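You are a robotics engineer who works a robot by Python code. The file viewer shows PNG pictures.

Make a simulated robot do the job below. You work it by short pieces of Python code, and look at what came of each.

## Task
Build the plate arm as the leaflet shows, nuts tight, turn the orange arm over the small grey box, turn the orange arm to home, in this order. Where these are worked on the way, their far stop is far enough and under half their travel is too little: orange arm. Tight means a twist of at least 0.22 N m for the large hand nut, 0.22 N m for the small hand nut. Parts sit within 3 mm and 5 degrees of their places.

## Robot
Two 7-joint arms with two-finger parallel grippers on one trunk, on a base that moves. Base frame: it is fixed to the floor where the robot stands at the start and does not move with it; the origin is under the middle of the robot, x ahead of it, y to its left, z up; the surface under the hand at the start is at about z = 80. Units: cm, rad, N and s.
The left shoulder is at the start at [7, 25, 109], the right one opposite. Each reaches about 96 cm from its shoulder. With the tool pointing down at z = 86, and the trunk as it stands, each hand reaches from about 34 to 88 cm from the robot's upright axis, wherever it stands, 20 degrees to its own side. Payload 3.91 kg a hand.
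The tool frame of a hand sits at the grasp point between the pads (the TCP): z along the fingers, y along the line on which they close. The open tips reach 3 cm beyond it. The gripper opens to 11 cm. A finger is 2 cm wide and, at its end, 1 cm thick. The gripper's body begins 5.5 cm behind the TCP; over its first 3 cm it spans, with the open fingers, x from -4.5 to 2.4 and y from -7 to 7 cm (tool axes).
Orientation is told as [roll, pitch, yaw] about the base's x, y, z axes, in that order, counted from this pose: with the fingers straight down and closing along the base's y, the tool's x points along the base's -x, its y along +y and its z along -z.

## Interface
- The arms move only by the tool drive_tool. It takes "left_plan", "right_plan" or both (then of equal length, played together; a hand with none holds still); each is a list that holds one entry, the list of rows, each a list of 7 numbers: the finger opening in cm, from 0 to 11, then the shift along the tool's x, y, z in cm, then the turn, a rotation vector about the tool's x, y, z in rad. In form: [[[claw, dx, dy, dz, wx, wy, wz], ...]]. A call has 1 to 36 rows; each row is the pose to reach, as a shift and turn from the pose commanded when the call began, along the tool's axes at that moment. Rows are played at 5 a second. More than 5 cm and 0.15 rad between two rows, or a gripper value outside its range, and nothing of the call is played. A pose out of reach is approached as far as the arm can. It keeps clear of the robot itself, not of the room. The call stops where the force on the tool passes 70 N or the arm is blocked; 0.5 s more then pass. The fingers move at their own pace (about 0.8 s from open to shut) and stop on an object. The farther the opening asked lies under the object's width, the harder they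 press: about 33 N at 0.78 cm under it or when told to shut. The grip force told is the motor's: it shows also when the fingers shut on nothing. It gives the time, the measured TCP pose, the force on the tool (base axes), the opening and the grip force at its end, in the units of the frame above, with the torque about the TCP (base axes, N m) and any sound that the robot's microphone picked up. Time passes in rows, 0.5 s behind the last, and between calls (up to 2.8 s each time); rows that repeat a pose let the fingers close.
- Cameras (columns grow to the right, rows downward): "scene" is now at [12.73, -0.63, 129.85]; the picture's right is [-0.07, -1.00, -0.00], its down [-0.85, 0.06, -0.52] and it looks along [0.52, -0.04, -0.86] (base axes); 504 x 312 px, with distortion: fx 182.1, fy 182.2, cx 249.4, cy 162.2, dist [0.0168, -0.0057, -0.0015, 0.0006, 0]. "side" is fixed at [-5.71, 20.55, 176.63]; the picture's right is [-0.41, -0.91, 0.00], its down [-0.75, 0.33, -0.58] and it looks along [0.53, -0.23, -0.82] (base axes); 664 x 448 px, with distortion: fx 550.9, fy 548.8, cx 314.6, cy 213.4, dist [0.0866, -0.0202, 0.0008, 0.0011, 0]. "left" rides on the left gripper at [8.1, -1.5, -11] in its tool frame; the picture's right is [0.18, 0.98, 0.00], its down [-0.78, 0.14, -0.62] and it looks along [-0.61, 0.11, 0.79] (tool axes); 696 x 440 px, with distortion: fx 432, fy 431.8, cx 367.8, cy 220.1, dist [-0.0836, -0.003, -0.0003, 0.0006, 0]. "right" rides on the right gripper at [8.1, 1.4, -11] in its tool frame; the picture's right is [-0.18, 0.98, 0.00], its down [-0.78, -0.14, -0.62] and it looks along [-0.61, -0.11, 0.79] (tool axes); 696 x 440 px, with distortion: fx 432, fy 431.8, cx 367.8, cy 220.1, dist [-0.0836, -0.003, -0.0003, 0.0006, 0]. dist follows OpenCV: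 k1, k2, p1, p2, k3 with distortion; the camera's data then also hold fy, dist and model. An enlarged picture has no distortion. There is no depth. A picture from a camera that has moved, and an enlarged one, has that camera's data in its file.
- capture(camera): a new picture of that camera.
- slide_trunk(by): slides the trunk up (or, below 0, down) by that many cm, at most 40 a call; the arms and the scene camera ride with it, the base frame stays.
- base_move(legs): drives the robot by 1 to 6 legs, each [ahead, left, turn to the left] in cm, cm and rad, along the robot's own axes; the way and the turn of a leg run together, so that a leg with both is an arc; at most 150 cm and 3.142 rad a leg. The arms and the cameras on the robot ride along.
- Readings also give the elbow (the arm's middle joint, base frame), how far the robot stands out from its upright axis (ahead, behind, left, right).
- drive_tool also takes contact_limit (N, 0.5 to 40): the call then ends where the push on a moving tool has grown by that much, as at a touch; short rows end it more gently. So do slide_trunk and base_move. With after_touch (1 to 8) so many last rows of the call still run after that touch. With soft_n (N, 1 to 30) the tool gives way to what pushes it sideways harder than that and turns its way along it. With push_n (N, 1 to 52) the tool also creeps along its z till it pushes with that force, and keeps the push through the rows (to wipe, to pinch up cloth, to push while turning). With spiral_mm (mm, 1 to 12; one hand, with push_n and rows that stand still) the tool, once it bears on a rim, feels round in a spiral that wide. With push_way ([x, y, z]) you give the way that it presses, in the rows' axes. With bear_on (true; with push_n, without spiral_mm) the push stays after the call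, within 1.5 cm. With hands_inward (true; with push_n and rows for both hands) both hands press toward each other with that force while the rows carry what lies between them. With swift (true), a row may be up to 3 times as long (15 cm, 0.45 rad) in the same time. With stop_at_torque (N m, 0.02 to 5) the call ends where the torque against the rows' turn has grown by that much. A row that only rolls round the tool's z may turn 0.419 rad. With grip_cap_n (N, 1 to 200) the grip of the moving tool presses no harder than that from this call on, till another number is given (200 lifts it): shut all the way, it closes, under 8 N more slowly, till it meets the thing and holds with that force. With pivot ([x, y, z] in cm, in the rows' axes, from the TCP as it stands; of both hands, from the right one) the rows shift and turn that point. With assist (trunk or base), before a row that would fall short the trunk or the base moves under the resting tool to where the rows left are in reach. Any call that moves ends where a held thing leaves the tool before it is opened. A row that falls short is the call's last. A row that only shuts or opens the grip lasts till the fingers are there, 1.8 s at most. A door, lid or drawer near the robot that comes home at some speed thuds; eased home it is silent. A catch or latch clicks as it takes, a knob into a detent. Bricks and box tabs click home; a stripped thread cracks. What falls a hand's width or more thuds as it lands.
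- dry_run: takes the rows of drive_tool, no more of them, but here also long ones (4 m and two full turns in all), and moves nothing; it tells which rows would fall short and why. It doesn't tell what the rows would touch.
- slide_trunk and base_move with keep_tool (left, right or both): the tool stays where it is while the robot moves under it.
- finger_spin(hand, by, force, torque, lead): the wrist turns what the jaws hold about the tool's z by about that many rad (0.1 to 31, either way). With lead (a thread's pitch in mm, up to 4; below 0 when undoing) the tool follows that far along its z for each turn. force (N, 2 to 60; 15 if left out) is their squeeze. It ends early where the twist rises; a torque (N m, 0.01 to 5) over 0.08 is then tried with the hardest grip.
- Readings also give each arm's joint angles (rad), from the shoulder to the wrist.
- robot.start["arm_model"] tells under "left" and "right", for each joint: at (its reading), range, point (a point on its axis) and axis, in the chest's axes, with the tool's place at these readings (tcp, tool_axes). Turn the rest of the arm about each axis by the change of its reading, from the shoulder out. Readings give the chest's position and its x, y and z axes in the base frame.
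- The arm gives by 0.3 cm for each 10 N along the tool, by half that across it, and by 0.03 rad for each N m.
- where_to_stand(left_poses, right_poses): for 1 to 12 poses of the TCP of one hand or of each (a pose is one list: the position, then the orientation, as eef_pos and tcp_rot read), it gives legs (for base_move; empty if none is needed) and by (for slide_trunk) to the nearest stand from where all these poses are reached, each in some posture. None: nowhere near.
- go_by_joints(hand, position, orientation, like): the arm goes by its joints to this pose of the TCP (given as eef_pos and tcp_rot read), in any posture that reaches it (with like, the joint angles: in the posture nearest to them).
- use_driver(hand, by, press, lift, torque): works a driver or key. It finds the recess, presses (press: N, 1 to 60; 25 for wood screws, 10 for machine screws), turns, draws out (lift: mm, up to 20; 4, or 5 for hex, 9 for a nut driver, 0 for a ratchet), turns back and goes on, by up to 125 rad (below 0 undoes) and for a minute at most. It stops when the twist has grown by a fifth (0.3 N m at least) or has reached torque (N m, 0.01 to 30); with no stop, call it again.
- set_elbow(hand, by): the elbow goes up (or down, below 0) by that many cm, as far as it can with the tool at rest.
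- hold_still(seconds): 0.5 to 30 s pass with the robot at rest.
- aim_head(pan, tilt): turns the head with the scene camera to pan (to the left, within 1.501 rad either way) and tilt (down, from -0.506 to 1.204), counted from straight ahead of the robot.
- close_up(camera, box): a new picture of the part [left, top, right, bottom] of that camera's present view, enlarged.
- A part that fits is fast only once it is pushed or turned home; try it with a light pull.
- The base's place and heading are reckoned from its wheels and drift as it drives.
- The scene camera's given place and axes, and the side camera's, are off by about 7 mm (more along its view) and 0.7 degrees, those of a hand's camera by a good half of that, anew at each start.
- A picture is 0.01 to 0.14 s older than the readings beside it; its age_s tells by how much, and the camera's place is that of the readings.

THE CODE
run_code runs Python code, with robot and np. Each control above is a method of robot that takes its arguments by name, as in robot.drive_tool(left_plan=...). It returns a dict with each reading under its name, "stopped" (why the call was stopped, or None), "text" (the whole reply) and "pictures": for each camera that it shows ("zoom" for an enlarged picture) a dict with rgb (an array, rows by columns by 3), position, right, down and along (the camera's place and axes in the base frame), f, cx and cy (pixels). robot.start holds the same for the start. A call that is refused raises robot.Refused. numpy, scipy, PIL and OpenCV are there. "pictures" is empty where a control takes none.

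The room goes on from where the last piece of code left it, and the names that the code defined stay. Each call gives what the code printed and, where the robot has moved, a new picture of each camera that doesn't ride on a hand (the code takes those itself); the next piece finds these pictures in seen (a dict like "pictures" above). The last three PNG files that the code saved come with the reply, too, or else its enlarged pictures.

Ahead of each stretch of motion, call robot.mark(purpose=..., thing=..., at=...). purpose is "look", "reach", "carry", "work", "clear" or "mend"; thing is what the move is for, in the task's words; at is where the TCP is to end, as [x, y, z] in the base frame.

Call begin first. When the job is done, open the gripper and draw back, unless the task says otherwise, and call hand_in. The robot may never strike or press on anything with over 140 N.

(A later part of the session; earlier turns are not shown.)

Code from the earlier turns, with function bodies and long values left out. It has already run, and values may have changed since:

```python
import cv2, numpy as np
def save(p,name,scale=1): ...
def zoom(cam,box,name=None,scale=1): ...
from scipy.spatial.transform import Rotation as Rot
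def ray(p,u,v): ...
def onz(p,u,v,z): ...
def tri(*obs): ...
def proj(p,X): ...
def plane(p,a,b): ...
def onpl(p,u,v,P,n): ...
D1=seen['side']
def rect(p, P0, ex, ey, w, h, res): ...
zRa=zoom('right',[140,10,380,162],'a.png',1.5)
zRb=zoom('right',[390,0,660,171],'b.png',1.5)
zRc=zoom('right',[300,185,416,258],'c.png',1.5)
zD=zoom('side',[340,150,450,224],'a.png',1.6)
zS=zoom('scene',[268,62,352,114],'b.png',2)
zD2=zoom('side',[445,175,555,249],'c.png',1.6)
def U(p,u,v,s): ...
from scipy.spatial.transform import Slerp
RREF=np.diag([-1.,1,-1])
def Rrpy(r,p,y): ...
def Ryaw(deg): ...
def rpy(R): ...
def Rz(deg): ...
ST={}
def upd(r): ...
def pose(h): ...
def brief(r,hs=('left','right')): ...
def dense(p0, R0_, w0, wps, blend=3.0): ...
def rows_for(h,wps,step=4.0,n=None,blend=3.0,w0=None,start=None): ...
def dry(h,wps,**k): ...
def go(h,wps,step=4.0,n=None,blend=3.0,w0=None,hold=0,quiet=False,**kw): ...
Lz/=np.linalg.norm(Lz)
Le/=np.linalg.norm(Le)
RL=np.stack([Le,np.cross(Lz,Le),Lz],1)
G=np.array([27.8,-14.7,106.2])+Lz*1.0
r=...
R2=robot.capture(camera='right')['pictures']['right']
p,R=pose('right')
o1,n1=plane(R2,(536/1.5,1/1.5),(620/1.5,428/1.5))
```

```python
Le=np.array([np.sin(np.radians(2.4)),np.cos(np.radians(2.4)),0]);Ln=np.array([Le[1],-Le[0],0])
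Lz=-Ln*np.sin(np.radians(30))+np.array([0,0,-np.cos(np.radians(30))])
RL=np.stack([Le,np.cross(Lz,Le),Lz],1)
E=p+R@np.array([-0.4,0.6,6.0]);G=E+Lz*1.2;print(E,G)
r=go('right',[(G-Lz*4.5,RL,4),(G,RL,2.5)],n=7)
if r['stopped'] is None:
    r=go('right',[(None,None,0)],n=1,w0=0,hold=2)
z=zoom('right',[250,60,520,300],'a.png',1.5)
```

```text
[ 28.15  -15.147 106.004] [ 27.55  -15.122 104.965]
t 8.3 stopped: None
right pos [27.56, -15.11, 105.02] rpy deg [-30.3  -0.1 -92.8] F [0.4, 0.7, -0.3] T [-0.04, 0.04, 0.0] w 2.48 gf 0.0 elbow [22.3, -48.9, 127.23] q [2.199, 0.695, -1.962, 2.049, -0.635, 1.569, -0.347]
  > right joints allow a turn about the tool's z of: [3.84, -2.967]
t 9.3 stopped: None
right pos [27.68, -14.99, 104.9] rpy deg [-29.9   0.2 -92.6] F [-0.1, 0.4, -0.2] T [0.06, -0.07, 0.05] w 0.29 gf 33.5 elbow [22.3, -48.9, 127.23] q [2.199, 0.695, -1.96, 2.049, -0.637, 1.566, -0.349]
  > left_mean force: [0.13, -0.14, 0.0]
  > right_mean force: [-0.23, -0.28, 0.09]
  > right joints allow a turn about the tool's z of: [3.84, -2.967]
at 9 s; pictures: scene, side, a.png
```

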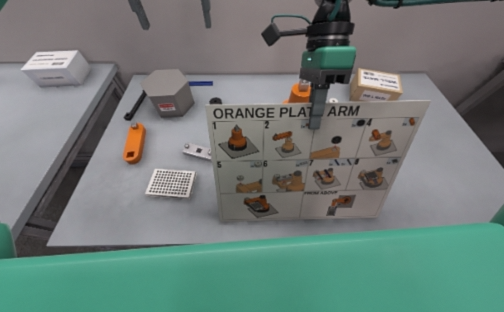

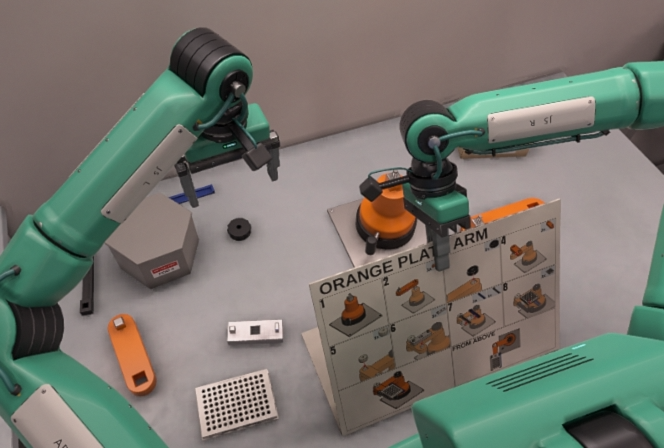

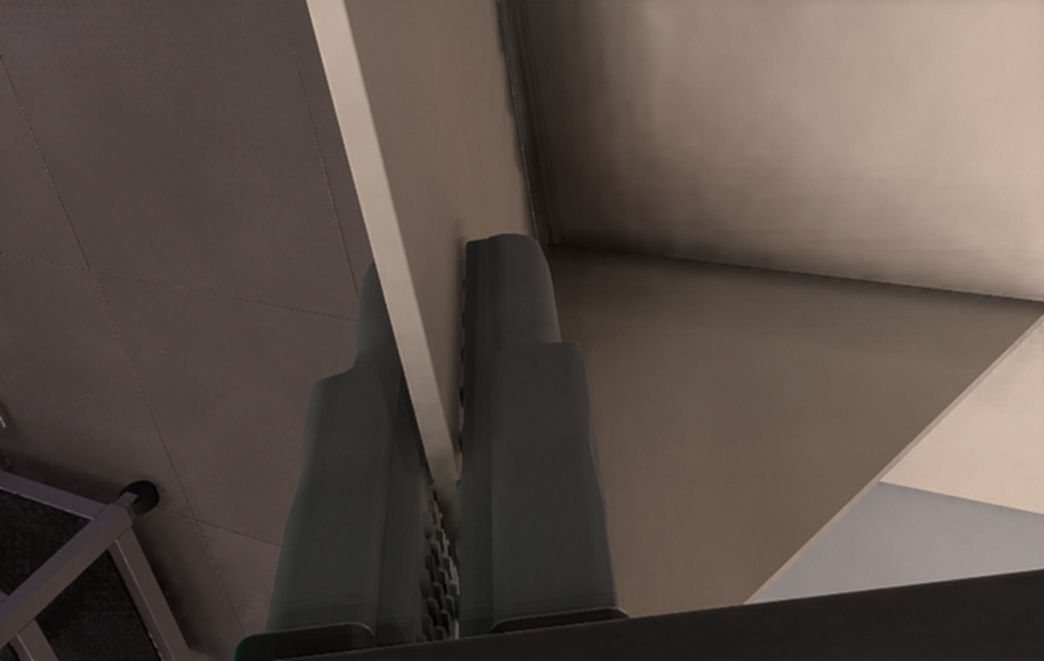

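```python
Sx=seen['scene']
z=zoom('scene',[340,50,504,250],'a.png',2)
print([onz(Sx,*uv,79.2) for uv in [(426,75),(465,120),(503,165)]])
print([onz(D1,*uv,79.2) for uv in [(613,113),(640,148),(663,178)]])
print('carton',[onz(D1,*uv,79.2) for uv in [(463,158),(526,156)]])
G0,RG0=pose('right')
Gp=np.array([32.0,-73.5,G0[2]]);RP=Rz(-90)@RG0
up=np.array([0,0,1.])
dry('right',[(G0+up*3,None,0),(np.array([26,-40,G0[2]+4]),Rz(-8)@RG0,0),(np.array([25,-60,G0[2]+9]),Rz(-30)@RG0,0),(Gp+up*9,RP,0),(Gp+up*1,RP,0)],n=34);
```

```text
[array([ 72.116, -84.955,  79.2  ]), array([ 44.776, -83.895,  79.2  ]), array([ 25.427, -82.931,  79.2  ])]
[array([ 55.222, -85.458,  79.2  ]), array([ 43.789, -83.162,  79.2  ]), array([ 34.898, -81.298,  79.2  ])]
carton [array([ 57.685, -45.249,  79.2  ]), array([ 52.308, -58.601,  79.2  ])]
34 rows: right hand would fall short: row 13, 14, 15, 16, 17, 18, 19, 20, 21, 22, 23, 24, 25, 26, 27, 28, 29, 30, 31, 32, 33, 34 (row 13: joint 3, 6 at its end (1 is at the shoulder); short by 2.9 cm and 0.052 rad; another posture of the arm reaches the last pose; with assist the robot looks for a place from which the rows are in reach)
at 9 s; pictures: scene, side, a.png
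```

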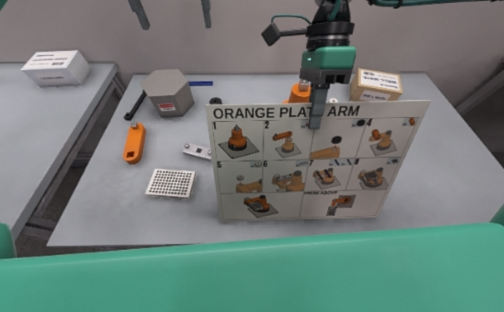

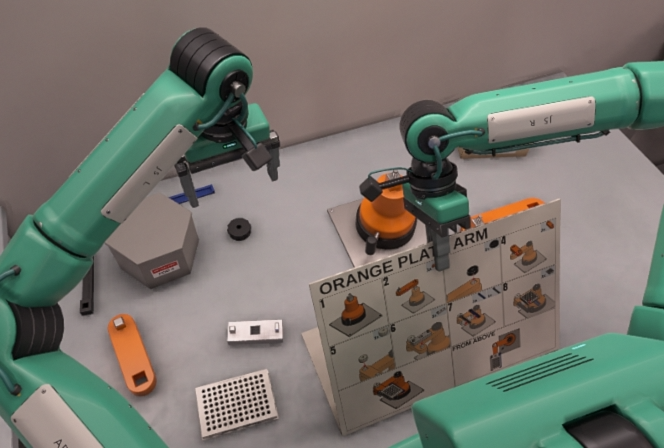

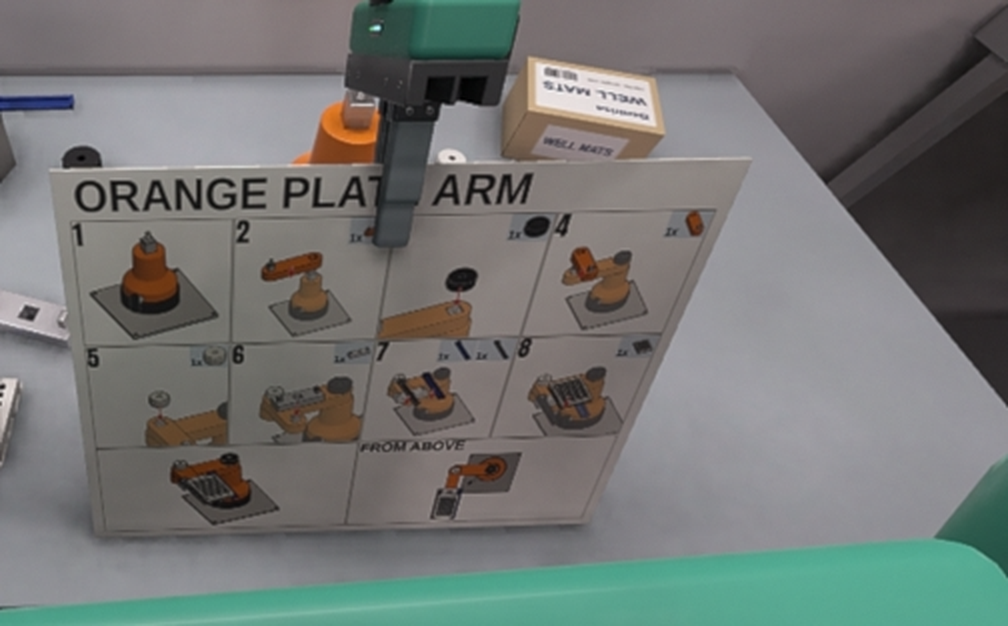

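```python
Gp=np.array([28.0,-75.0,G0[2]])
def leafpts(p,R):
    # corners of the stand, as held
    loc=[G0+Le*a+Ln*b+up*(c-G0[2]) for a in(-21.5,21.5) for b,c in((-14.8,79.2),(4.8,79.2),(0.6,106))]
    return (R@RG0.T@(np.array(loc)-G0).T).T+p
for path in ([(G0+up*5+[1,0,0],None,0),(np.array([33,-30,G0[2]+9.5]),Rz(-10)@RG0,0),(np.array([35,-55,G0[2]+9.5]),Rz(-45)@RG0,0),(Gp+up*8,RP,0),(Gp+up*1,RP,0)],):
    dry('right',path,n=34)
    for p_,R_,_ in path: print(leafpts(p_,R_ if R_ is not None else RG0).round(0).tolist())
```

```text
34 rows: right hand would fall short: row 18, 19, 20, 21, 22, 23, 24, 25, 26, 27, 28, 29, 30, 31, 32, 33, 34 (row 18: joint 3, 6 at its end (1 is at the shoulder); short by 0.9 cm and 0.017 rad; another posture of the arm reaches the last pose; with assist the robot looks for a place from which the rows are in reach)
[[13.0, -36.0, 84.0], [33.0, -37.0, 84.0], [28.0, -36.0, 111.0], [15.0, 7.0, 84.0], [34.0, 6.0, 84.0], [30.0, 6.0, 111.0]]
[[14.0, -48.0, 89.0], [33.0, -52.0, 89.0], [29.0, -51.0, 116.0], [23.0, -6.0, 89.0], [42.0, -10.0, 89.0], [38.0, -9.0, 116.0]]
[[9.0, -59.0, 89.0], [22.0, -73.0, 89.0], [20.0, -70.0, 116.0], [41.0, -30.0, 89.0], [54.0, -44.0, 89.0], [51.0, -41.0, 116.0]]
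[[7.0, -59.0, 87.0], [6.0, -79.0, 87.0], [6.0, -75.0, 114.0], [50.0, -61.0, 87.0], [49.0, -81.0, 87.0], [49.0, -76.0, 114.0]]
[[7.0, -59.0, 80.0], [6.0, -79.0, 80.0], [6.0, -75.0, 107.0], [50.0, -61.0, 80.0], [49.0, -81.0, 80.0], [49.0, -76.0, 107.0]]
at 9 s; pictures: scene, side
```

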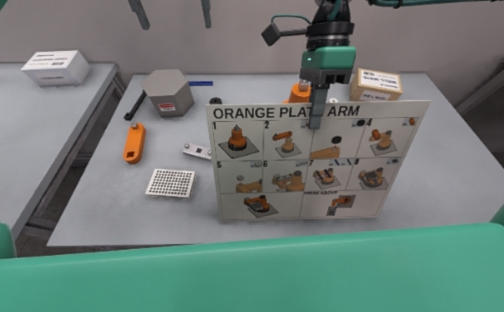

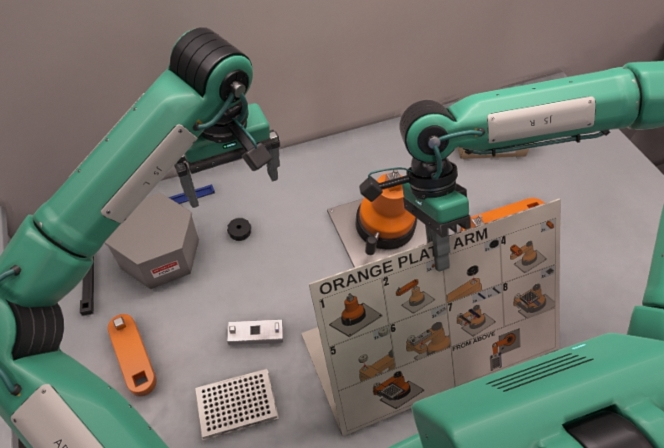

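```python
from scipy.optimize import least_squares
AM=robot.start['arm_model']
def fk(h,q,chest=None):
    m=AM[h];T=np.eye(4);pts=[]
    for i in range(7):
        a=np.array(m['axis'][i]);a=a/np.linalg.norm(a);P=np.array(m['point'][i])
        pts.append(T[:3,:3]@P+T[:3,3])
        Ri=Rot.from_rotvec(a*(q[i]-m['at'][i])).as_matrix();Ti=np.eye(4);Ti[:3,:3]=Ri;Ti[:3,3]=P-Ri@P;T=T@Ti
    p=T[:3,:3]@np.array(m['tcp'])+T[:3,3];R=T[:3,:3]@np.array(m['tool_axes']).T
    c=np.array(ST['chest position'] if chest is None else chest);A=np.array(ST['chest axes']).T
    return c+A@p,A@R,c+np.array(pts)@A.T
print(fk('right',ST['right_joint angles']),ST['right_eef_pos'])
def ik(h,p,R,q0,chest=None,marg=0.08,wq=0.02):
    rg=np.array(AM[h]['range']);lo=rg[:,0]+marg;hi=rg[:,1]-marg
    def f(q):
        pp,RR,_=fk(h,q,chest);return np.r_[pp-p,Rot.from_matrix(RR@R.T).as_rotvec()*30,wq*(q-q0)]
    s=least_squares(f,np.clip(q0,lo+1e-3,hi-1e-3),bounds=(lo,hi));return s.x,np.linalg.norm(s.fun[:6])
c0=np.array(ST['chest position'])
for dz in (0,9,14,20):
    q=np.array(ST['right_joint angles']);out=[]
    for p_,R_,_ in path[:-1]+[(Gp,RP,0)]:
        q,e=ik('right',p_,R_ if R_ is not None else RG0,q,c0+up*dz);out.append((round(e,2),q[[2,5]].round(2).tolist()))
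    print(dz,out)
```

```text
(array([ 27.254, -14.937, 105.234]), array([[ 0.047,  0.867, -0.496],
       [ 0.999, -0.04 ,  0.025],
       [ 0.002, -0.496, -0.868]]), array([[ -3.842, -17.395, 109.098],
       [ -3.849, -24.955, 109.106],
       [  3.602, -32.65 , 114.527],
       [ 22.401, -49.159, 127.247],
       [ 28.153, -38.691, 126.052],
       [ 36.662, -15.411, 121.735],
       [ 33.94 , -15.277, 116.958]])) [27.68, -14.99, 104.9]
0 [(np.float64(0.0), [-1.92, 1.67]), (np.float64(0.0), [-2.07, 1.93]), (np.float64(4.62), [-2.49, 1.93]), (np.float64(7.15), [-2.49, 1.93]), (np.float64(4.06), [-2.49, 1.93])]
9 [(np.float64(0.0), [-2.0, 1.51]), (np.float64(0.0), [-2.07, 1.8]), (np.float64(0.54), [-2.49, 1.93]), (np.float64(3.65), [-2.49, 1.93]), (np.float64(0.0), [-2.37, 1.93])]
14 [(np.float64(0.0), [-2.05, 1.43]), (np.float64(0.0), [-2.12, 1.7]), (np.float64(0.0), [-2.18, 1.93]), (np.float64(0.0), [-1.2, 1.93]), (np.float64(0.0), [-1.34, 1.73])]
20 [(np.float64(0.0), [-2.11, 1.33]), (np.float64(0.0), [-2.17, 1.59]), (np.float64(0.0), [-2.22, 1.81]), (np.float64(0.0), [-2.13, 1.83]), (np.float64(0.0), [-2.28, 1.63])]
at 9 s; pictures: none, as the robot has not moved
```

```python
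robot.mark(purpose='carry',thing='leaflet',at=list(Gp.round(1)))
r=upd(robot.slide_trunk(by=15));brief(r)
G1,RG1=pose('right')
path=[(np.array([32,-32,G1[2]-2]),Rz(-10)@RG0,0),(np.array([34,-56,G0[2]+11]),Rz(-45)@RG0,0),(Gp+up*8,RP,0),(Gp+up*1.5,RP,0)]
dry('right',path,n=30);
```

```text
t 11.7 stopped: None
left pos [45.34, 10.41, 130.25] rpy deg [0.1 0.2 0.1] F [-0.5, 1.0, -0.2] T [0.02, 0.01, 0.03] w 10.99 gf 0.1 elbow [31.61, 41.17, 133.15] q [1.81, 0.463, -1.22, 1.59, -1.326, 2.014, -1.922]
right pos [27.61, -14.98, 119.85] rpy deg [-30.    0.1 -92.7] F [0.6, -1.0, -2.7] T [0.01, -0.13, -0.02] w 0.29 gf 32.8 elbow [22.37, -49.24, 142.3] q [2.208, 0.693, -1.969, 2.051, -0.632, 1.564, -0.349]
30 rows: every row is in reach
at 12 s; pictures: scene, side
```

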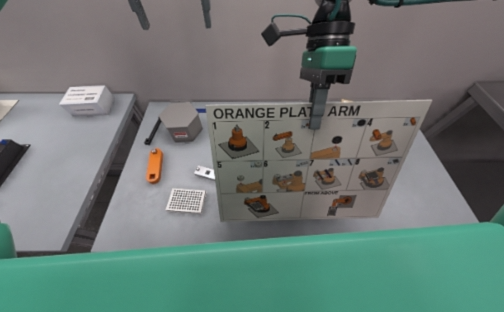

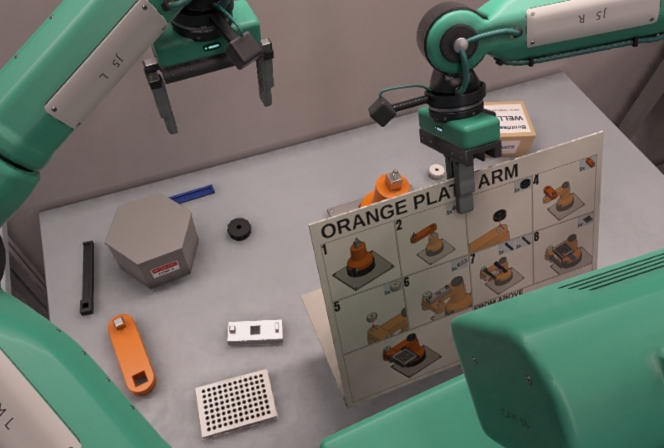

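```python
def rowposes(h,rows):
    p0,R0_=pose(h);return [(p0+R0_@np.array(r[1:4]),R0_@Rot.from_rotvec(r[4:]).as_matrix()) for r in rows]
path=[(np.array([28.5,-38,G1[2]-1]),Rz(-6)@RG0,0),(np.array([31,-62,G0[2]+12]),Rz(-48)@RG0,0),(Gp+up*8,RP,0),(Gp+up*1.5,RP,0)]
rows=rows_for('right',path,n=30,blend=5)
for p_,R_ in rowposes('right',rows)[::2]:
    P=leafpts(p_,R_);rear=np.linspace(P[1],P[4],30)
    print(p_.round(0),'bottom z',P[0,2].round(1),'turret',np.linalg.norm(rear[:,:2]-[48.3,-20],axis=1).min().round(1),'minx',P[:,0].min().round(1),P[P[:,0].argmin(),1].round(0),'maxx',P[P[:,0].argmax(),:2].round(0))
dry('right',path,n=30,blend=5);
```

```text
[ 28. -16. 120.] bottom z 94.2 turret 16.1 minx 11.8 -36.0 maxx [33.  6.]
[ 28. -20. 120.] bottom z 94.0 turret 15.7 minx 11.6 -40.0 maxx [34.  1.]
[ 28. -26. 119.] bottom z 93.7 turret 14.9 minx 11.3 -46.0 maxx [35. -5.]
[ 28. -31. 119.] bottom z 93.5 turret 13.9 minx 11.0 -51.0 maxx [ 35. -10.]
[ 28. -37. 119.] bottom z 93.2 turret 12.1 minx 10.5 -56.0 maxx [ 37. -16.]
[ 29. -42. 119.] bottom z 92.8 turret 9.3 minx 8.8 -59.0 maxx [ 39. -23.]
[ 30. -48. 118.] bottom z 92.3 turret 11.7 minx 6.9 -61.0 maxx [ 43. -31.]
[ 30. -53. 118.] bottom z 91.9 turret 18.8 minx 5.6 -62.0 maxx [ 46. -39.]
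[ 31. -59. 117.] bottom z 91.4 turret 27.1 minx 5.0 -64.0 maxx [ 49. -47.]
[ 31. -63. 116.] bottom z 90.7 turret 35.0 minx 4.5 -63.0 maxx [ 51. -55.]
[ 30. -67. 116.] bottom z 89.8 turret 42.0 minx 4.2 -62.0 maxx [ 51. -62.]
[ 29. -70. 115.] bottom z 88.8 turret 48.9 minx 4.7 -61.0 maxx [ 51. -69.]
[ 29. -73. 114.] bottom z 87.9 turret 55.7 minx 5.8 -60.0 maxx [ 50. -76.]
[ 28. -75. 111.] bottom z 85.1 turret 59.9 minx 6.5 -79.0 maxx [ 50. -60.]
[ 28. -75. 107.] bottom z 81.3 turret 60.6 minx 6.3 -79.0 maxx [ 50. -61.]
30 rows: right hand would fall short: row 16, 17, 18, 19, 20, 21, 22, 23 (row 16: joint 3, 6 at its end (1 is at the shoulder); short by 0.9 cm and 0.017 rad; another posture of the arm reaches the last pose; with assist the robot looks for a place from which the rows are in reach)
at 12 s; pictures: scene, side
```

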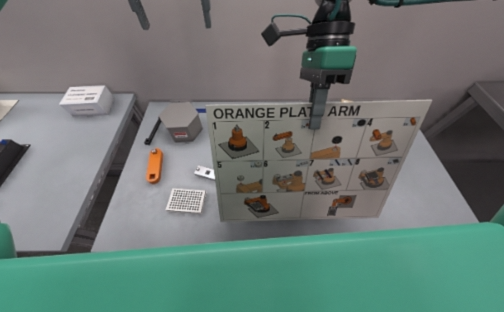

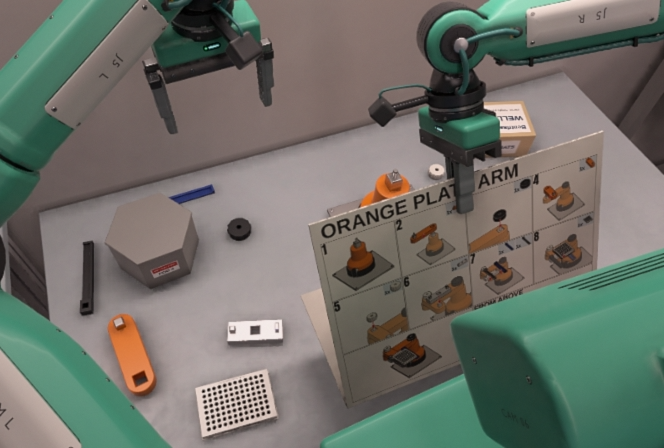

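```python
path=[(np.array([29,-38,116.5]),Rz(-5)@RG0,0),(np.array([32,-60,114.6]),Rz(-38)@RG0,0),(np.array([28.5,-75,112.5]),Rz(-88)@RG0,0),(Gp+up*1.2,RP,0)]
rows=rows_for('right',path,n=28,blend=4)
for p_,R_ in rowposes('right',rows)[::2]:
    P=leafpts(p_,R_);rear=np.linspace(P[1],P[4],30)
    print(p_.round(0),'bottom z',P[0,2].round(1),'turret',np.linalg.norm(rear[:,:2]-[48.3,-20],axis=1).min().round(1),'maxx',P[P[:,0].argmax(),:2].round(0),P[3,:2].round(0))
d=dry('right',path,n=28,blend=4)
if 'every row is in reach' in d['text']:
    r=go('right',path,n=28,blend=4)
```

```text
[ 28. -16. 120.] bottom z 94.1 turret 16.1 maxx [33.  6.] [14.  6.]
[ 28. -20. 119.] bottom z 93.4 turret 15.5 maxx [34.  1.] [15.  2.]
[ 28. -27. 118.] bottom z 92.5 turret 14.6 maxx [35. -6.] [15. -4.]
[ 29. -33. 117.] bottom z 91.6 turret 13.3 maxx [ 36. -12.] [ 16. -10.]
[ 29. -39. 116.] bottom z 90.7 turret 10.9 maxx [ 37. -19.] [ 18. -15.]
[ 30. -45. 116.] bottom z 90.2 turret 9.4 maxx [ 41. -26.] [ 23. -20.]
[ 31. -51. 115.] bottom z 89.6 turret 14.8 maxx [ 45. -34.] [ 28. -25.]
[ 32. -57. 115.] bottom z 89.1 turret 23.1 maxx [ 48. -43.] [ 33. -31.]
[ 32. -62. 114.] bottom z 88.6 turret 31.0 maxx [ 51. -51.] [ 37. -37.]
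[ 31. -65. 114.] bottom z 88.1 turret 38.3 maxx [ 52. -58.] [ 41. -42.]
[ 30. -69. 113.] bottom z 87.7 turret 45.9 maxx [ 52. -66.] [ 45. -47.]
[ 29. -72. 113.] bottom z 87.2 turret 53.5 maxx [ 51. -73.] [ 48. -54.]
[ 28. -75. 111.] bottom z 85.3 turret 59.4 maxx [ 50. -79.] [ 50. -60.]
[ 28. -75. 107.] bottom z 81.0 turret 60.5 maxx [ 50. -61.] [ 50. -61.]
28 rows: every row is in reach
t 18.4 stopped: None
right pos [28.25, -74.85, 106.27] rpy deg [-29.8   0.2 177.4] F [1.0, -0.6, -3.3] T [-0.13, 0.03, -0.02] w 0.29 gf 33.3 elbow [-4.35, -65.06, 122.17] q [2.297, 1.655, -2.234, 1.15, -1.166, 1.808, -0.377]
  > right joints allow a turn about the tool's z of: [3.316, -2.618]
at 18 s; pictures: scene, side
```

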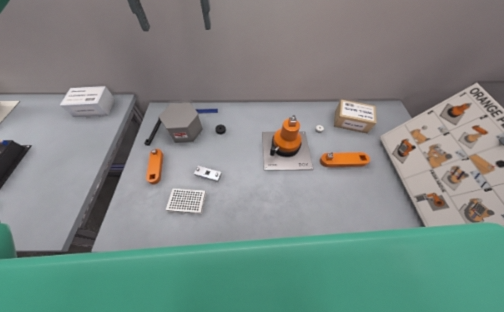

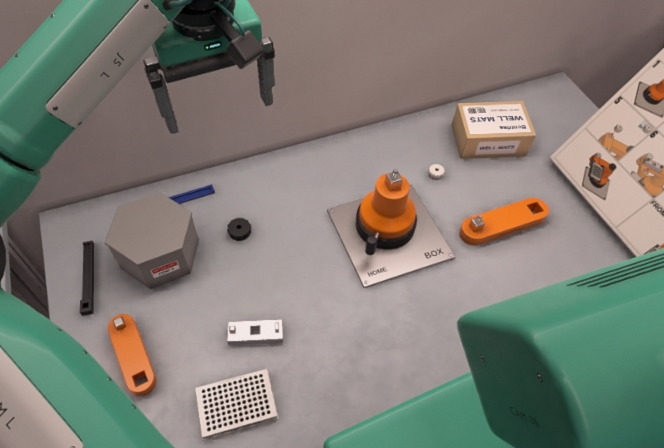

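```python
p,R=pose('right')
r=go('right',[(p-up*1.7,None,0)],n=5,contact_limit=2.5)
R3=robot.capture(camera='right')['pictures']['right'];save(R3,'a.png',1.5)
```

```text
t 20.2 stopped: stopped in row 5 (right hand): the force on the tool changed by as much as was asked; the commanded pose now lies on the row's line, as far along as the tool got
right pos [28.16, -75.08, 104.91] rpy deg [-30.    0.1 177.4] F [0.9, -0.1, -1.1] T [0.04, -0.16, -0.04] w 0.29 gf 32.7 elbow [-4.52, -65.16, 122.41] q [2.258, 1.649, -2.257, 1.14, -1.138, 1.763, -0.405]
  > right joints allow a turn about the tool's z of: [3.316, -2.618]
  > stopped in row 5 (right hand): the force on the tool changed by as much as was asked; the commanded pose now lies on the row's line, as far along as the tool got
at 20 s; pictures: scene, side, a.png
```

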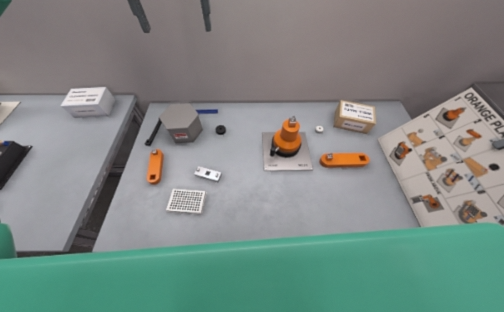

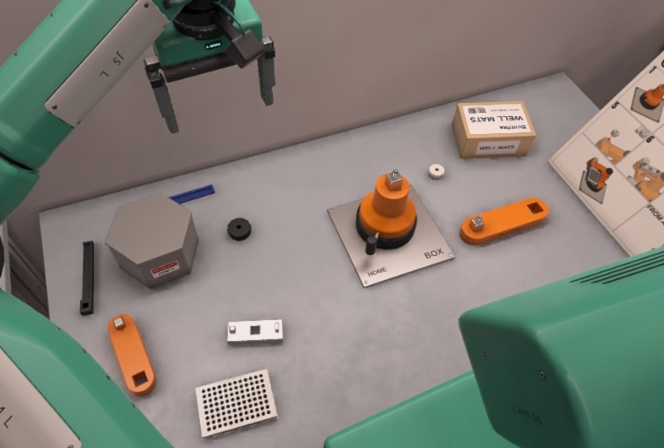

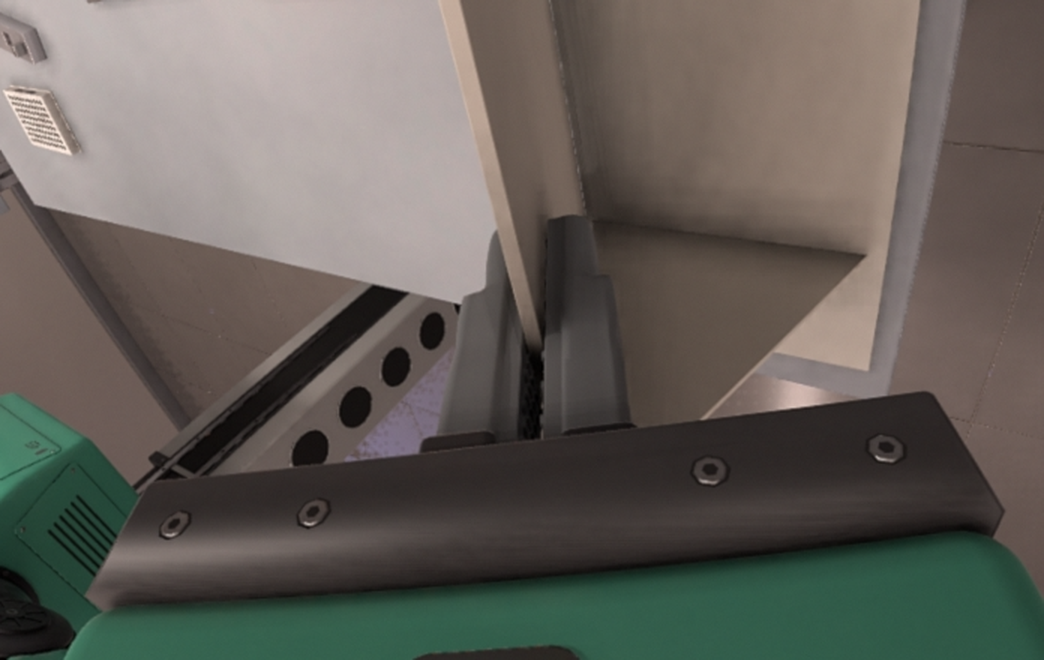

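```python
GP,RGP=pose('right')
zl=zoom('left',[280,120,520,272],'a.png',1.5)
zs=zoom('scene',[140,92,236,152],'b.png',2)
zd=zoom('side',[130,150,260,238],'c.png',1.6)
print({k:v for k,v in zl.items() if k!='rgb'})
```

```text
{'position': array([ 37.22,   8.91, 141.43]), 'right': array([-0.179,  0.984,  0.002]), 'down': array([0.777, 0.14 , 0.614]), 'along': array([ 0.604,  0.111, -0.789]), 'f': 1234.1, 'cx': 253.8, 'cy': 290.3, 'age_s': 0.045}
at 20 s; pictures: a.png, b.png, c.png
```

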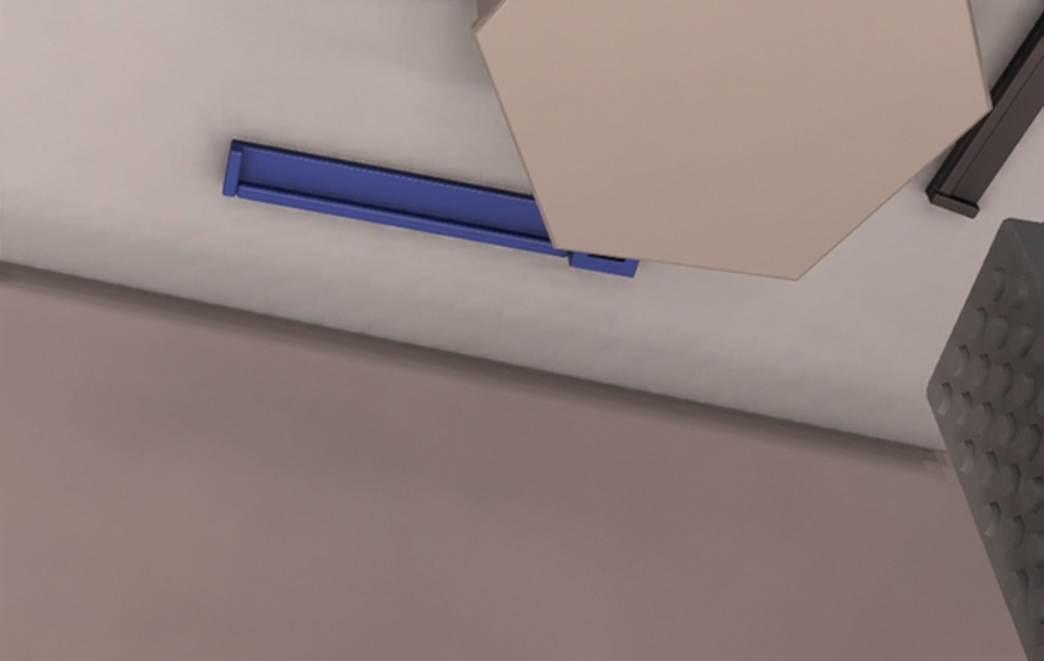

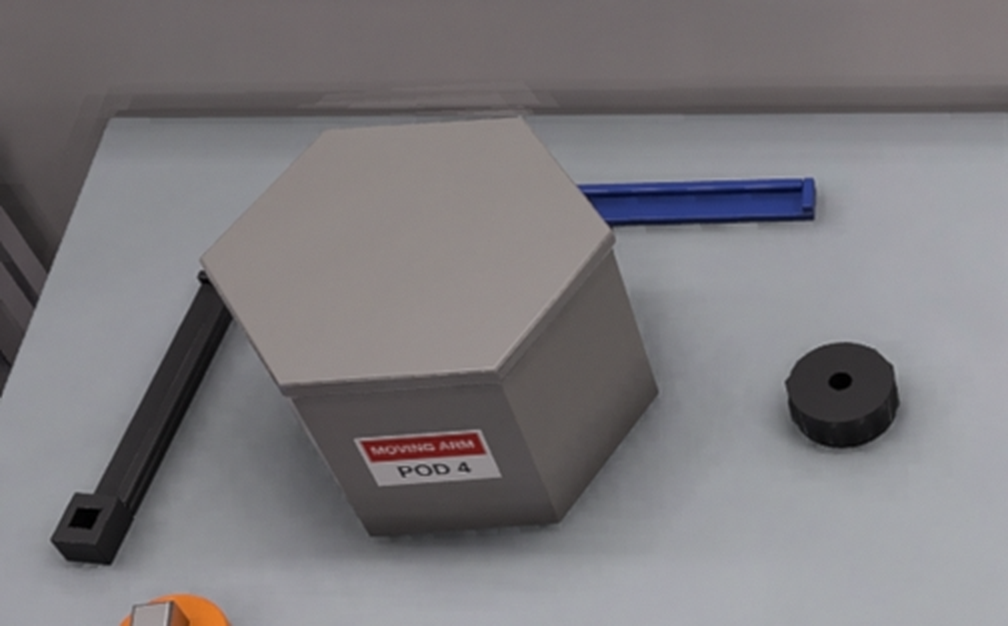

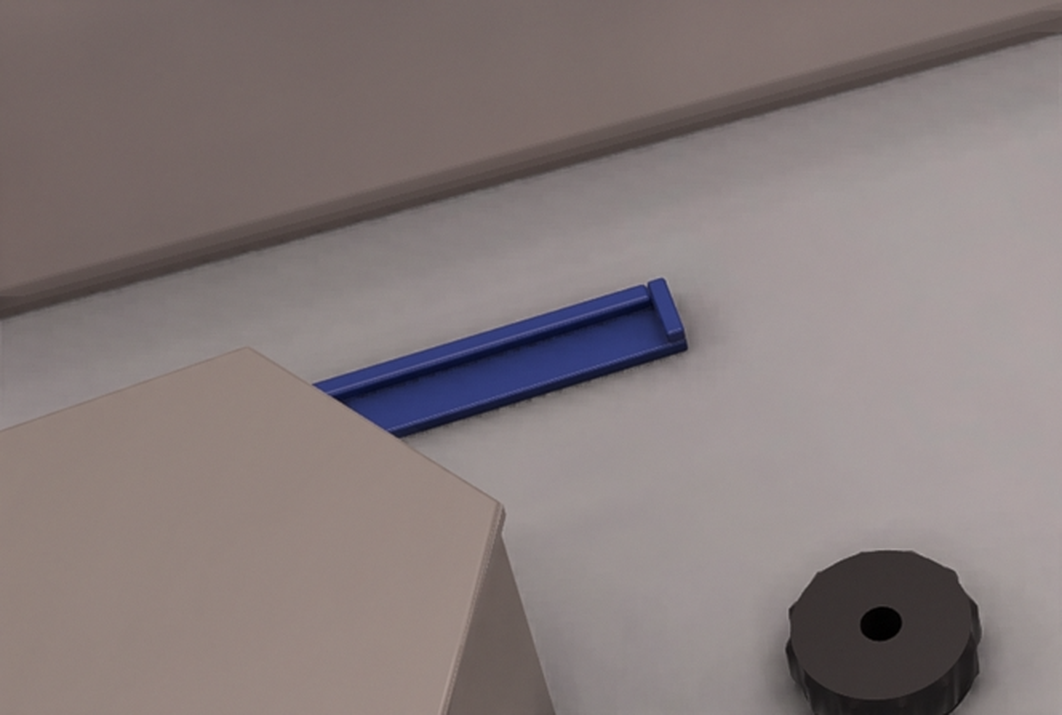

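```python
print('blue tip far',tri(U(zl,224,194,1.5),U(zs,813,178,2)),tri(U(zl,224,194,1.5),U(zd,664,279,1.6)))
print('pod far right',tri(U(zl,554,247,1.5),U(zs,520,117,2)),tri(U(zl,554,247,1.5),U(zd,249,347,1.6)))
print('pod right',tri(U(zl,476,33,1.5),U(zs,614,236,2)))
print('pod far left',tri(U(zl,798,278,1.5),U(zs,325,130,2)))
print('pod left',tri(U(zl,990,106,1.5),U(zs,201,260,2)))
for z_,uv in [(80.7,(633,277)),(80.7,(570,265)),(80.3,(224,194)),(79.2,(232,139)),(79.2,(533,196)),(79.2,(0,278)),(79.2,(930,451)),(80.3,(975,216)),(80.3,(928,203))]: print(uv,onz(*U(zl,*uv,1.5),z_))
print('black hub',onz(*U(zs,84,517,2),80.9),'nut',onz(*U(zs,840,381,2),81))
```

```text
blue tip far (array([73.13 ,  9.808, 80.947]), array([0.255, 0.255])) (array([76.125,  9.826, 76.33 ]), array([0.242, 0.242]))
pod far right (array([67.921, 20.695, 89.814]), array([0.349, 0.349])) (array([70.382, 21.307, 86.055]), array([0.152, 0.152]))
pod right (array([61.329, 16.571, 89.05 ]), array([0.222, 0.222]))
pod far left (array([67.759, 28.934, 89.723]), array([0.291, 0.291]))
pod left (array([60.754, 32.966, 89.403]), array([0.291, 0.291]))
(633, 277) [74.233 25.732 80.7  ]
(570, 265) [74.133 23.182 80.7  ]
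(224, 194) [73.615  9.576 80.3  ]
(232, 139) [71.837  9.58  79.2  ]
(533, 196) [72.229 21.365 79.2  ]
(0, 278) [79.693  1.281 79.2  ]
(930, 451) [81.47  41.004 79.2  ]
(975, 216) [69.453 38.019 80.3  ]
(928, 203) [69.226 36.039 80.3  ]
black hub [54.792 40.677 80.9  ] nut [59.966  8.609 81.   ]
at 20 s; pictures: none, as the robot has not moved
```

```python
robot.mark(purpose='clear',thing='leaflet',at=[28,-78,111])
p,R=pose('right')
r=go('right',[(None,None,3.5)],n=1,w0=3.5,quiet=True)
RA=Ryaw(-93.2)
def slerp(A,B,t): return Slerp([0,1],Rot.from_matrix(np.array([A,B])))(t).as_matrix()
path=[(p-R[:,2]*7.5,R,4),(np.array([30,-68,113.5]),slerp(R,RA,0.35),6),(np.array([32,-47.5,97]),RA,8.5)]
d=dry('right',path,blend=2.5)
if 'every row' in d['text']:
    robot.mark(purpose='reach',thing='long orange arm part',at=[39.4,-47.5,82.4])
    r=go('right',path,blend=2.5)
    r=upd(robot.base_move(legs=[[7.5,0,0]]));brief(r);print(r['robot x, y, heading'])
    R4=robot.capture(camera='right')['pictures']['right'];save(R4,'a.png',1.5)
```

```text
17 rows: every row is in reach
t 25.6 stopped: None
right pos [31.9, -47.31, 96.95] rpy deg [  0.   -0.1 -93.2] F [0.5, -0.3, 0.4] T [-0.02, -0.02, -0.01] w 8.5 gf 0.1 elbow [0.3, -64.84, 124.93] q [1.944, 1.513, -2.197, 2.075, -1.681, 1.337, -0.948]
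  > right joints allow a turn about the tool's z of: [3.84, -1.92]
t 27.3 stopped: None
left pos [52.63, 10.44, 130.43] rpy deg [0.1 0.1 0.1] F [-0.8, 0.5, 0.1] T [0.0, 0.0, -0.01] w 10.99 gf 0.1 elbow [39.21, 41.44, 133.88] q [1.803, 0.466, -1.223, 1.599, -1.332, 2.007, -1.92]
right pos [39.21, -47.29, 96.88] rpy deg [  0.1  -0.1 -93.2] F [-0.3, -0.7, 0.3] T [0.0, 0.01, -0.01] w 8.5 gf 0.0 elbow [7.77, -65.1, 125.08] q [1.946, 1.515, -2.197, 2.077, -1.681, 1.339, -0.948]
[-3.51, -0.52, -0.001]
at 27 s; pictures: scene, side, a.png
```

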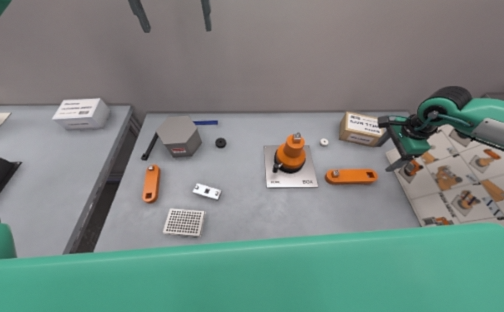

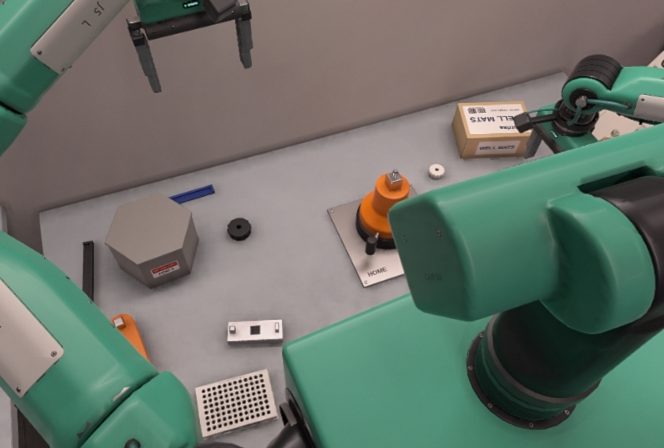

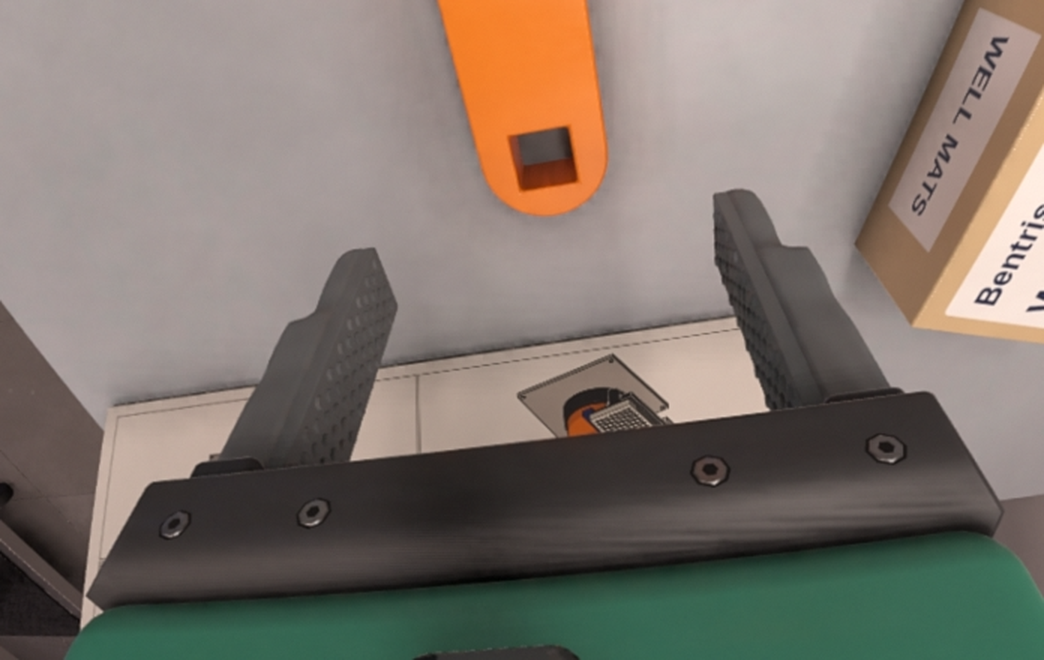

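```python
def zm(cam,box,name,scale=None):
    z=robot.close_up(camera=cam,box=[float(b) for b in box])['pictures']['zoom']
    s=scale or {'left':1.5,'right':1.5,'scene':2,'side':1.6}[cam];save(z,name,s);z['s']=s;z['cam']=cam
    if cam in('left','right'): z['tool']=pose(cam)
    return z
def V(z,u,v): return U(z,u,v,z['s'])
z1=zm('right',[245,0,485,152],'a.png')
p,R=pose('right');print(R.T@(z1['position']-p),R.T@z1['along'],R.T@z1['right'])
z2=zm('scene',[315,155,399,207],'b.png')
z3=zm('scene',[250,125,350,190],'c.png')
```

```text
[  7.969   1.603 -11.246] [-0.606 -0.11   0.788] [-0.177  0.984  0.001]
at 27 s; pictures: a.png, b.png, c.png
```

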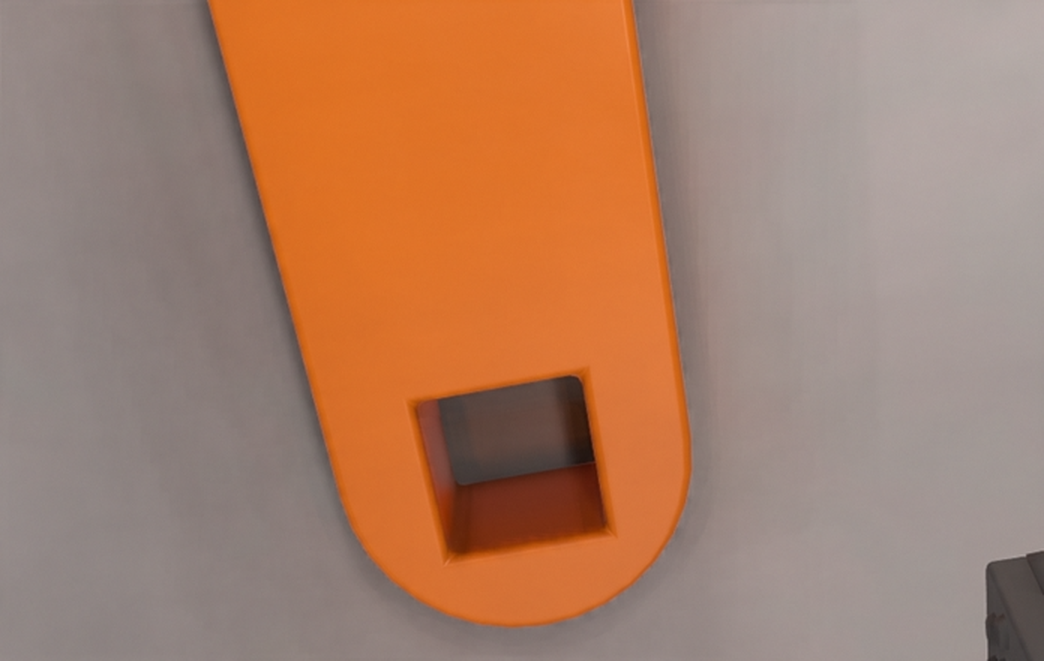

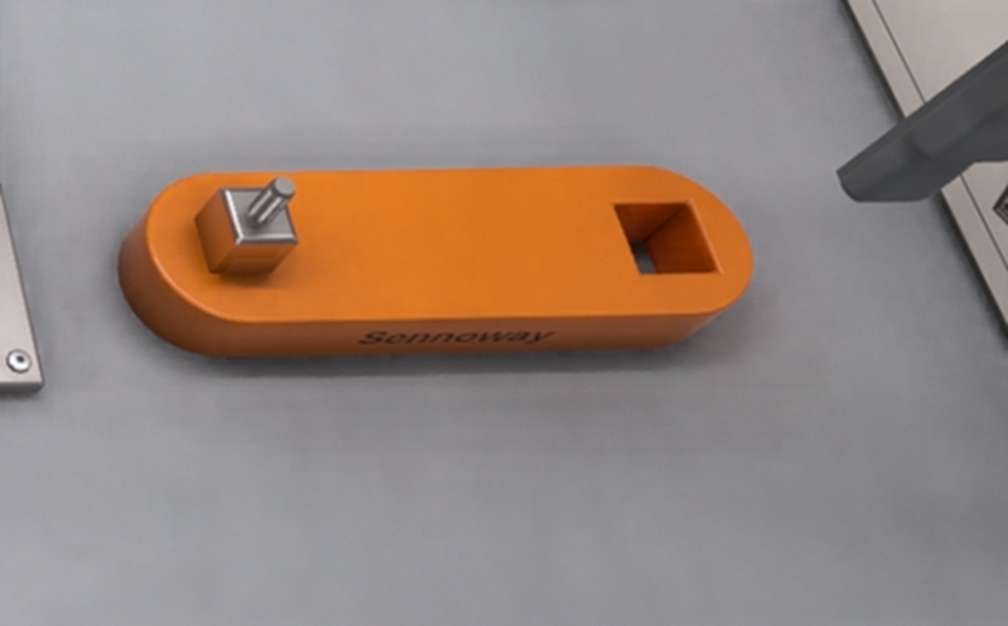

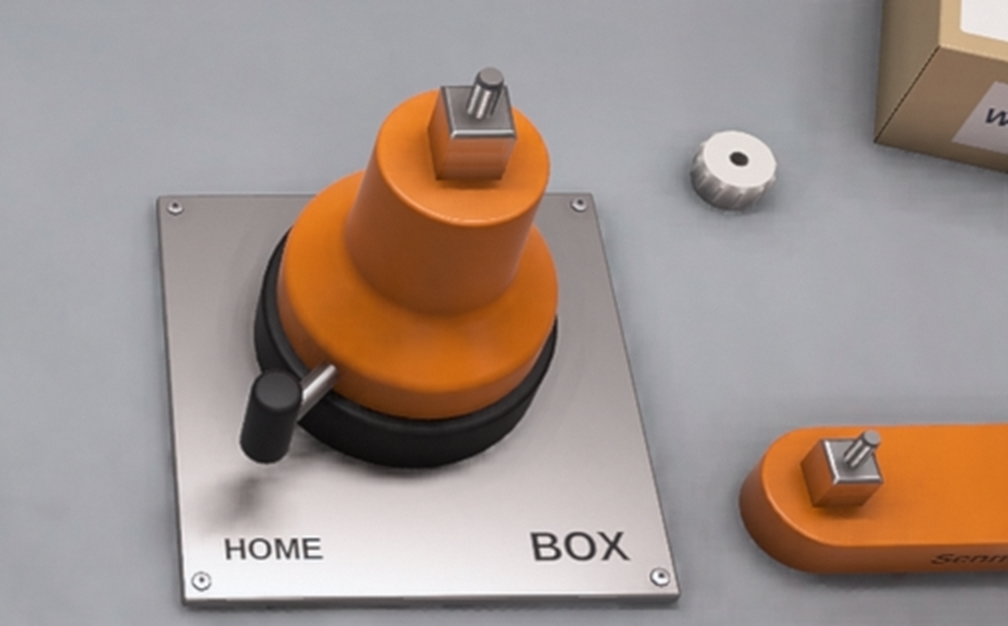

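```python
zRa['s']=1.5;zRb['s']=1.5;zRc['s']=1.5;zD['s']=1.6;zS['s']=2;zD2['s']=1.6
A=[(127,352),(252,337),(294,452),(180,471)];B=[(443,563),(408,401),(589,367),(617,534)];C=[(724,273),(639,275),(613,204),(694,201)]
for a,b,c in zip(A,B,C): print(tri(V(zRa,*a),V(z1,*b)),tri(V(z2,*c),V(z1,*b)))
for zt in (81.5,82):
    H=np.array([onz(*V(z1,*b),zt) for b in B]);print(zt,H.mean(0),np.linalg.norm(H-np.roll(H,1,0),axis=1))
    l=[onz(*V(z1,*b),zt) for b in [(209,2),(330,462)]];rr=[onz(*V(z1,*b),zt) for b in [(632,2),(688,420)]]
    print(l,rr,np.degrees(np.arctan2(*(l[0]-l[1])[:2])),np.degrees(np.arctan2(*(rr[0]-rr[1])[:2])))
print('bottom corner',tri(V(z1,456,486),V(zRa,220,416)))
print('screws',tri(V(z3,660,576),V(zRb,80,149)),tri(V(z3,201,580),V(zRb,887,50)))
print([onz(*V(z3,*uv),79.9) for uv in [(660,576),(201,580),(175,207),(579,204)]])
```

```text
(array([ 37.234, -50.466,  83.86 ]), array([0.164, 0.164])) (array([ 36.996, -51.26 ,  82.141]), array([0.181, 0.181]))
(array([ 37.417, -47.954,  83.735]), array([0.255, 0.255])) (array([ 37.174, -48.666,  81.963]), array([0.208, 0.208]))
(array([ 39.951, -48.14 ,  83.658]), array([0.212, 0.212])) (array([ 39.863, -48.933,  81.764]), array([0.133, 0.133]))
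(array([ 39.819, -50.533,  83.985]), array([0.179, 0.179])) (array([ 39.729, -51.562,  81.889]), array([0.151, 0.151]))
81.5 [ 38.295 -50.45   81.5  ] [2.836 2.719 2.792 2.748]
[array([ 35.896, -43.152,  81.5  ]), array([ 35.538, -49.68 ,  81.5  ])] [array([ 41.382, -44.456,  81.5  ]), array([ 41.07 , -50.302,  81.5  ])] 3.1432057308772663 3.049196316062679
82 [ 38.351 -50.242  82.   ] [2.783 2.668 2.739 2.696]
[array([ 35.996, -43.082,  82.   ]), array([ 35.645, -49.487,  82.   ])] [array([ 41.379, -44.361,  82.   ]), array([ 41.073, -50.098,  82.   ])] 3.143205730877284 3.049196316062708
bottom corner (array([ 38.109, -48.207,  86.143]), array([0.348, 0.348]))
screws (array([ 37.161, -28.794,  79.513]), array([0.355, 0.355])) (array([ 38.261, -10.029,  79.879]), array([0.41, 0.41]))
[array([ 36.637, -28.702,  79.9  ]), array([ 37.813, -10.087,  79.9  ]), array([ 56.46 , -11.236,  79.9  ]), array([ 55.273, -29.847,  79.9  ])]
at 27 s; pictures: none, as the robot has not moved
```

```python
zf1=zm('right',[180,150,340,251],'a.png')
zf2=zm('right',[430,110,590,211],'b.png')
zf3=zm('left',[100,90,620,419],'c.png')
```

```text
at 27 s; pictures: a.png, b.png, c.png
```

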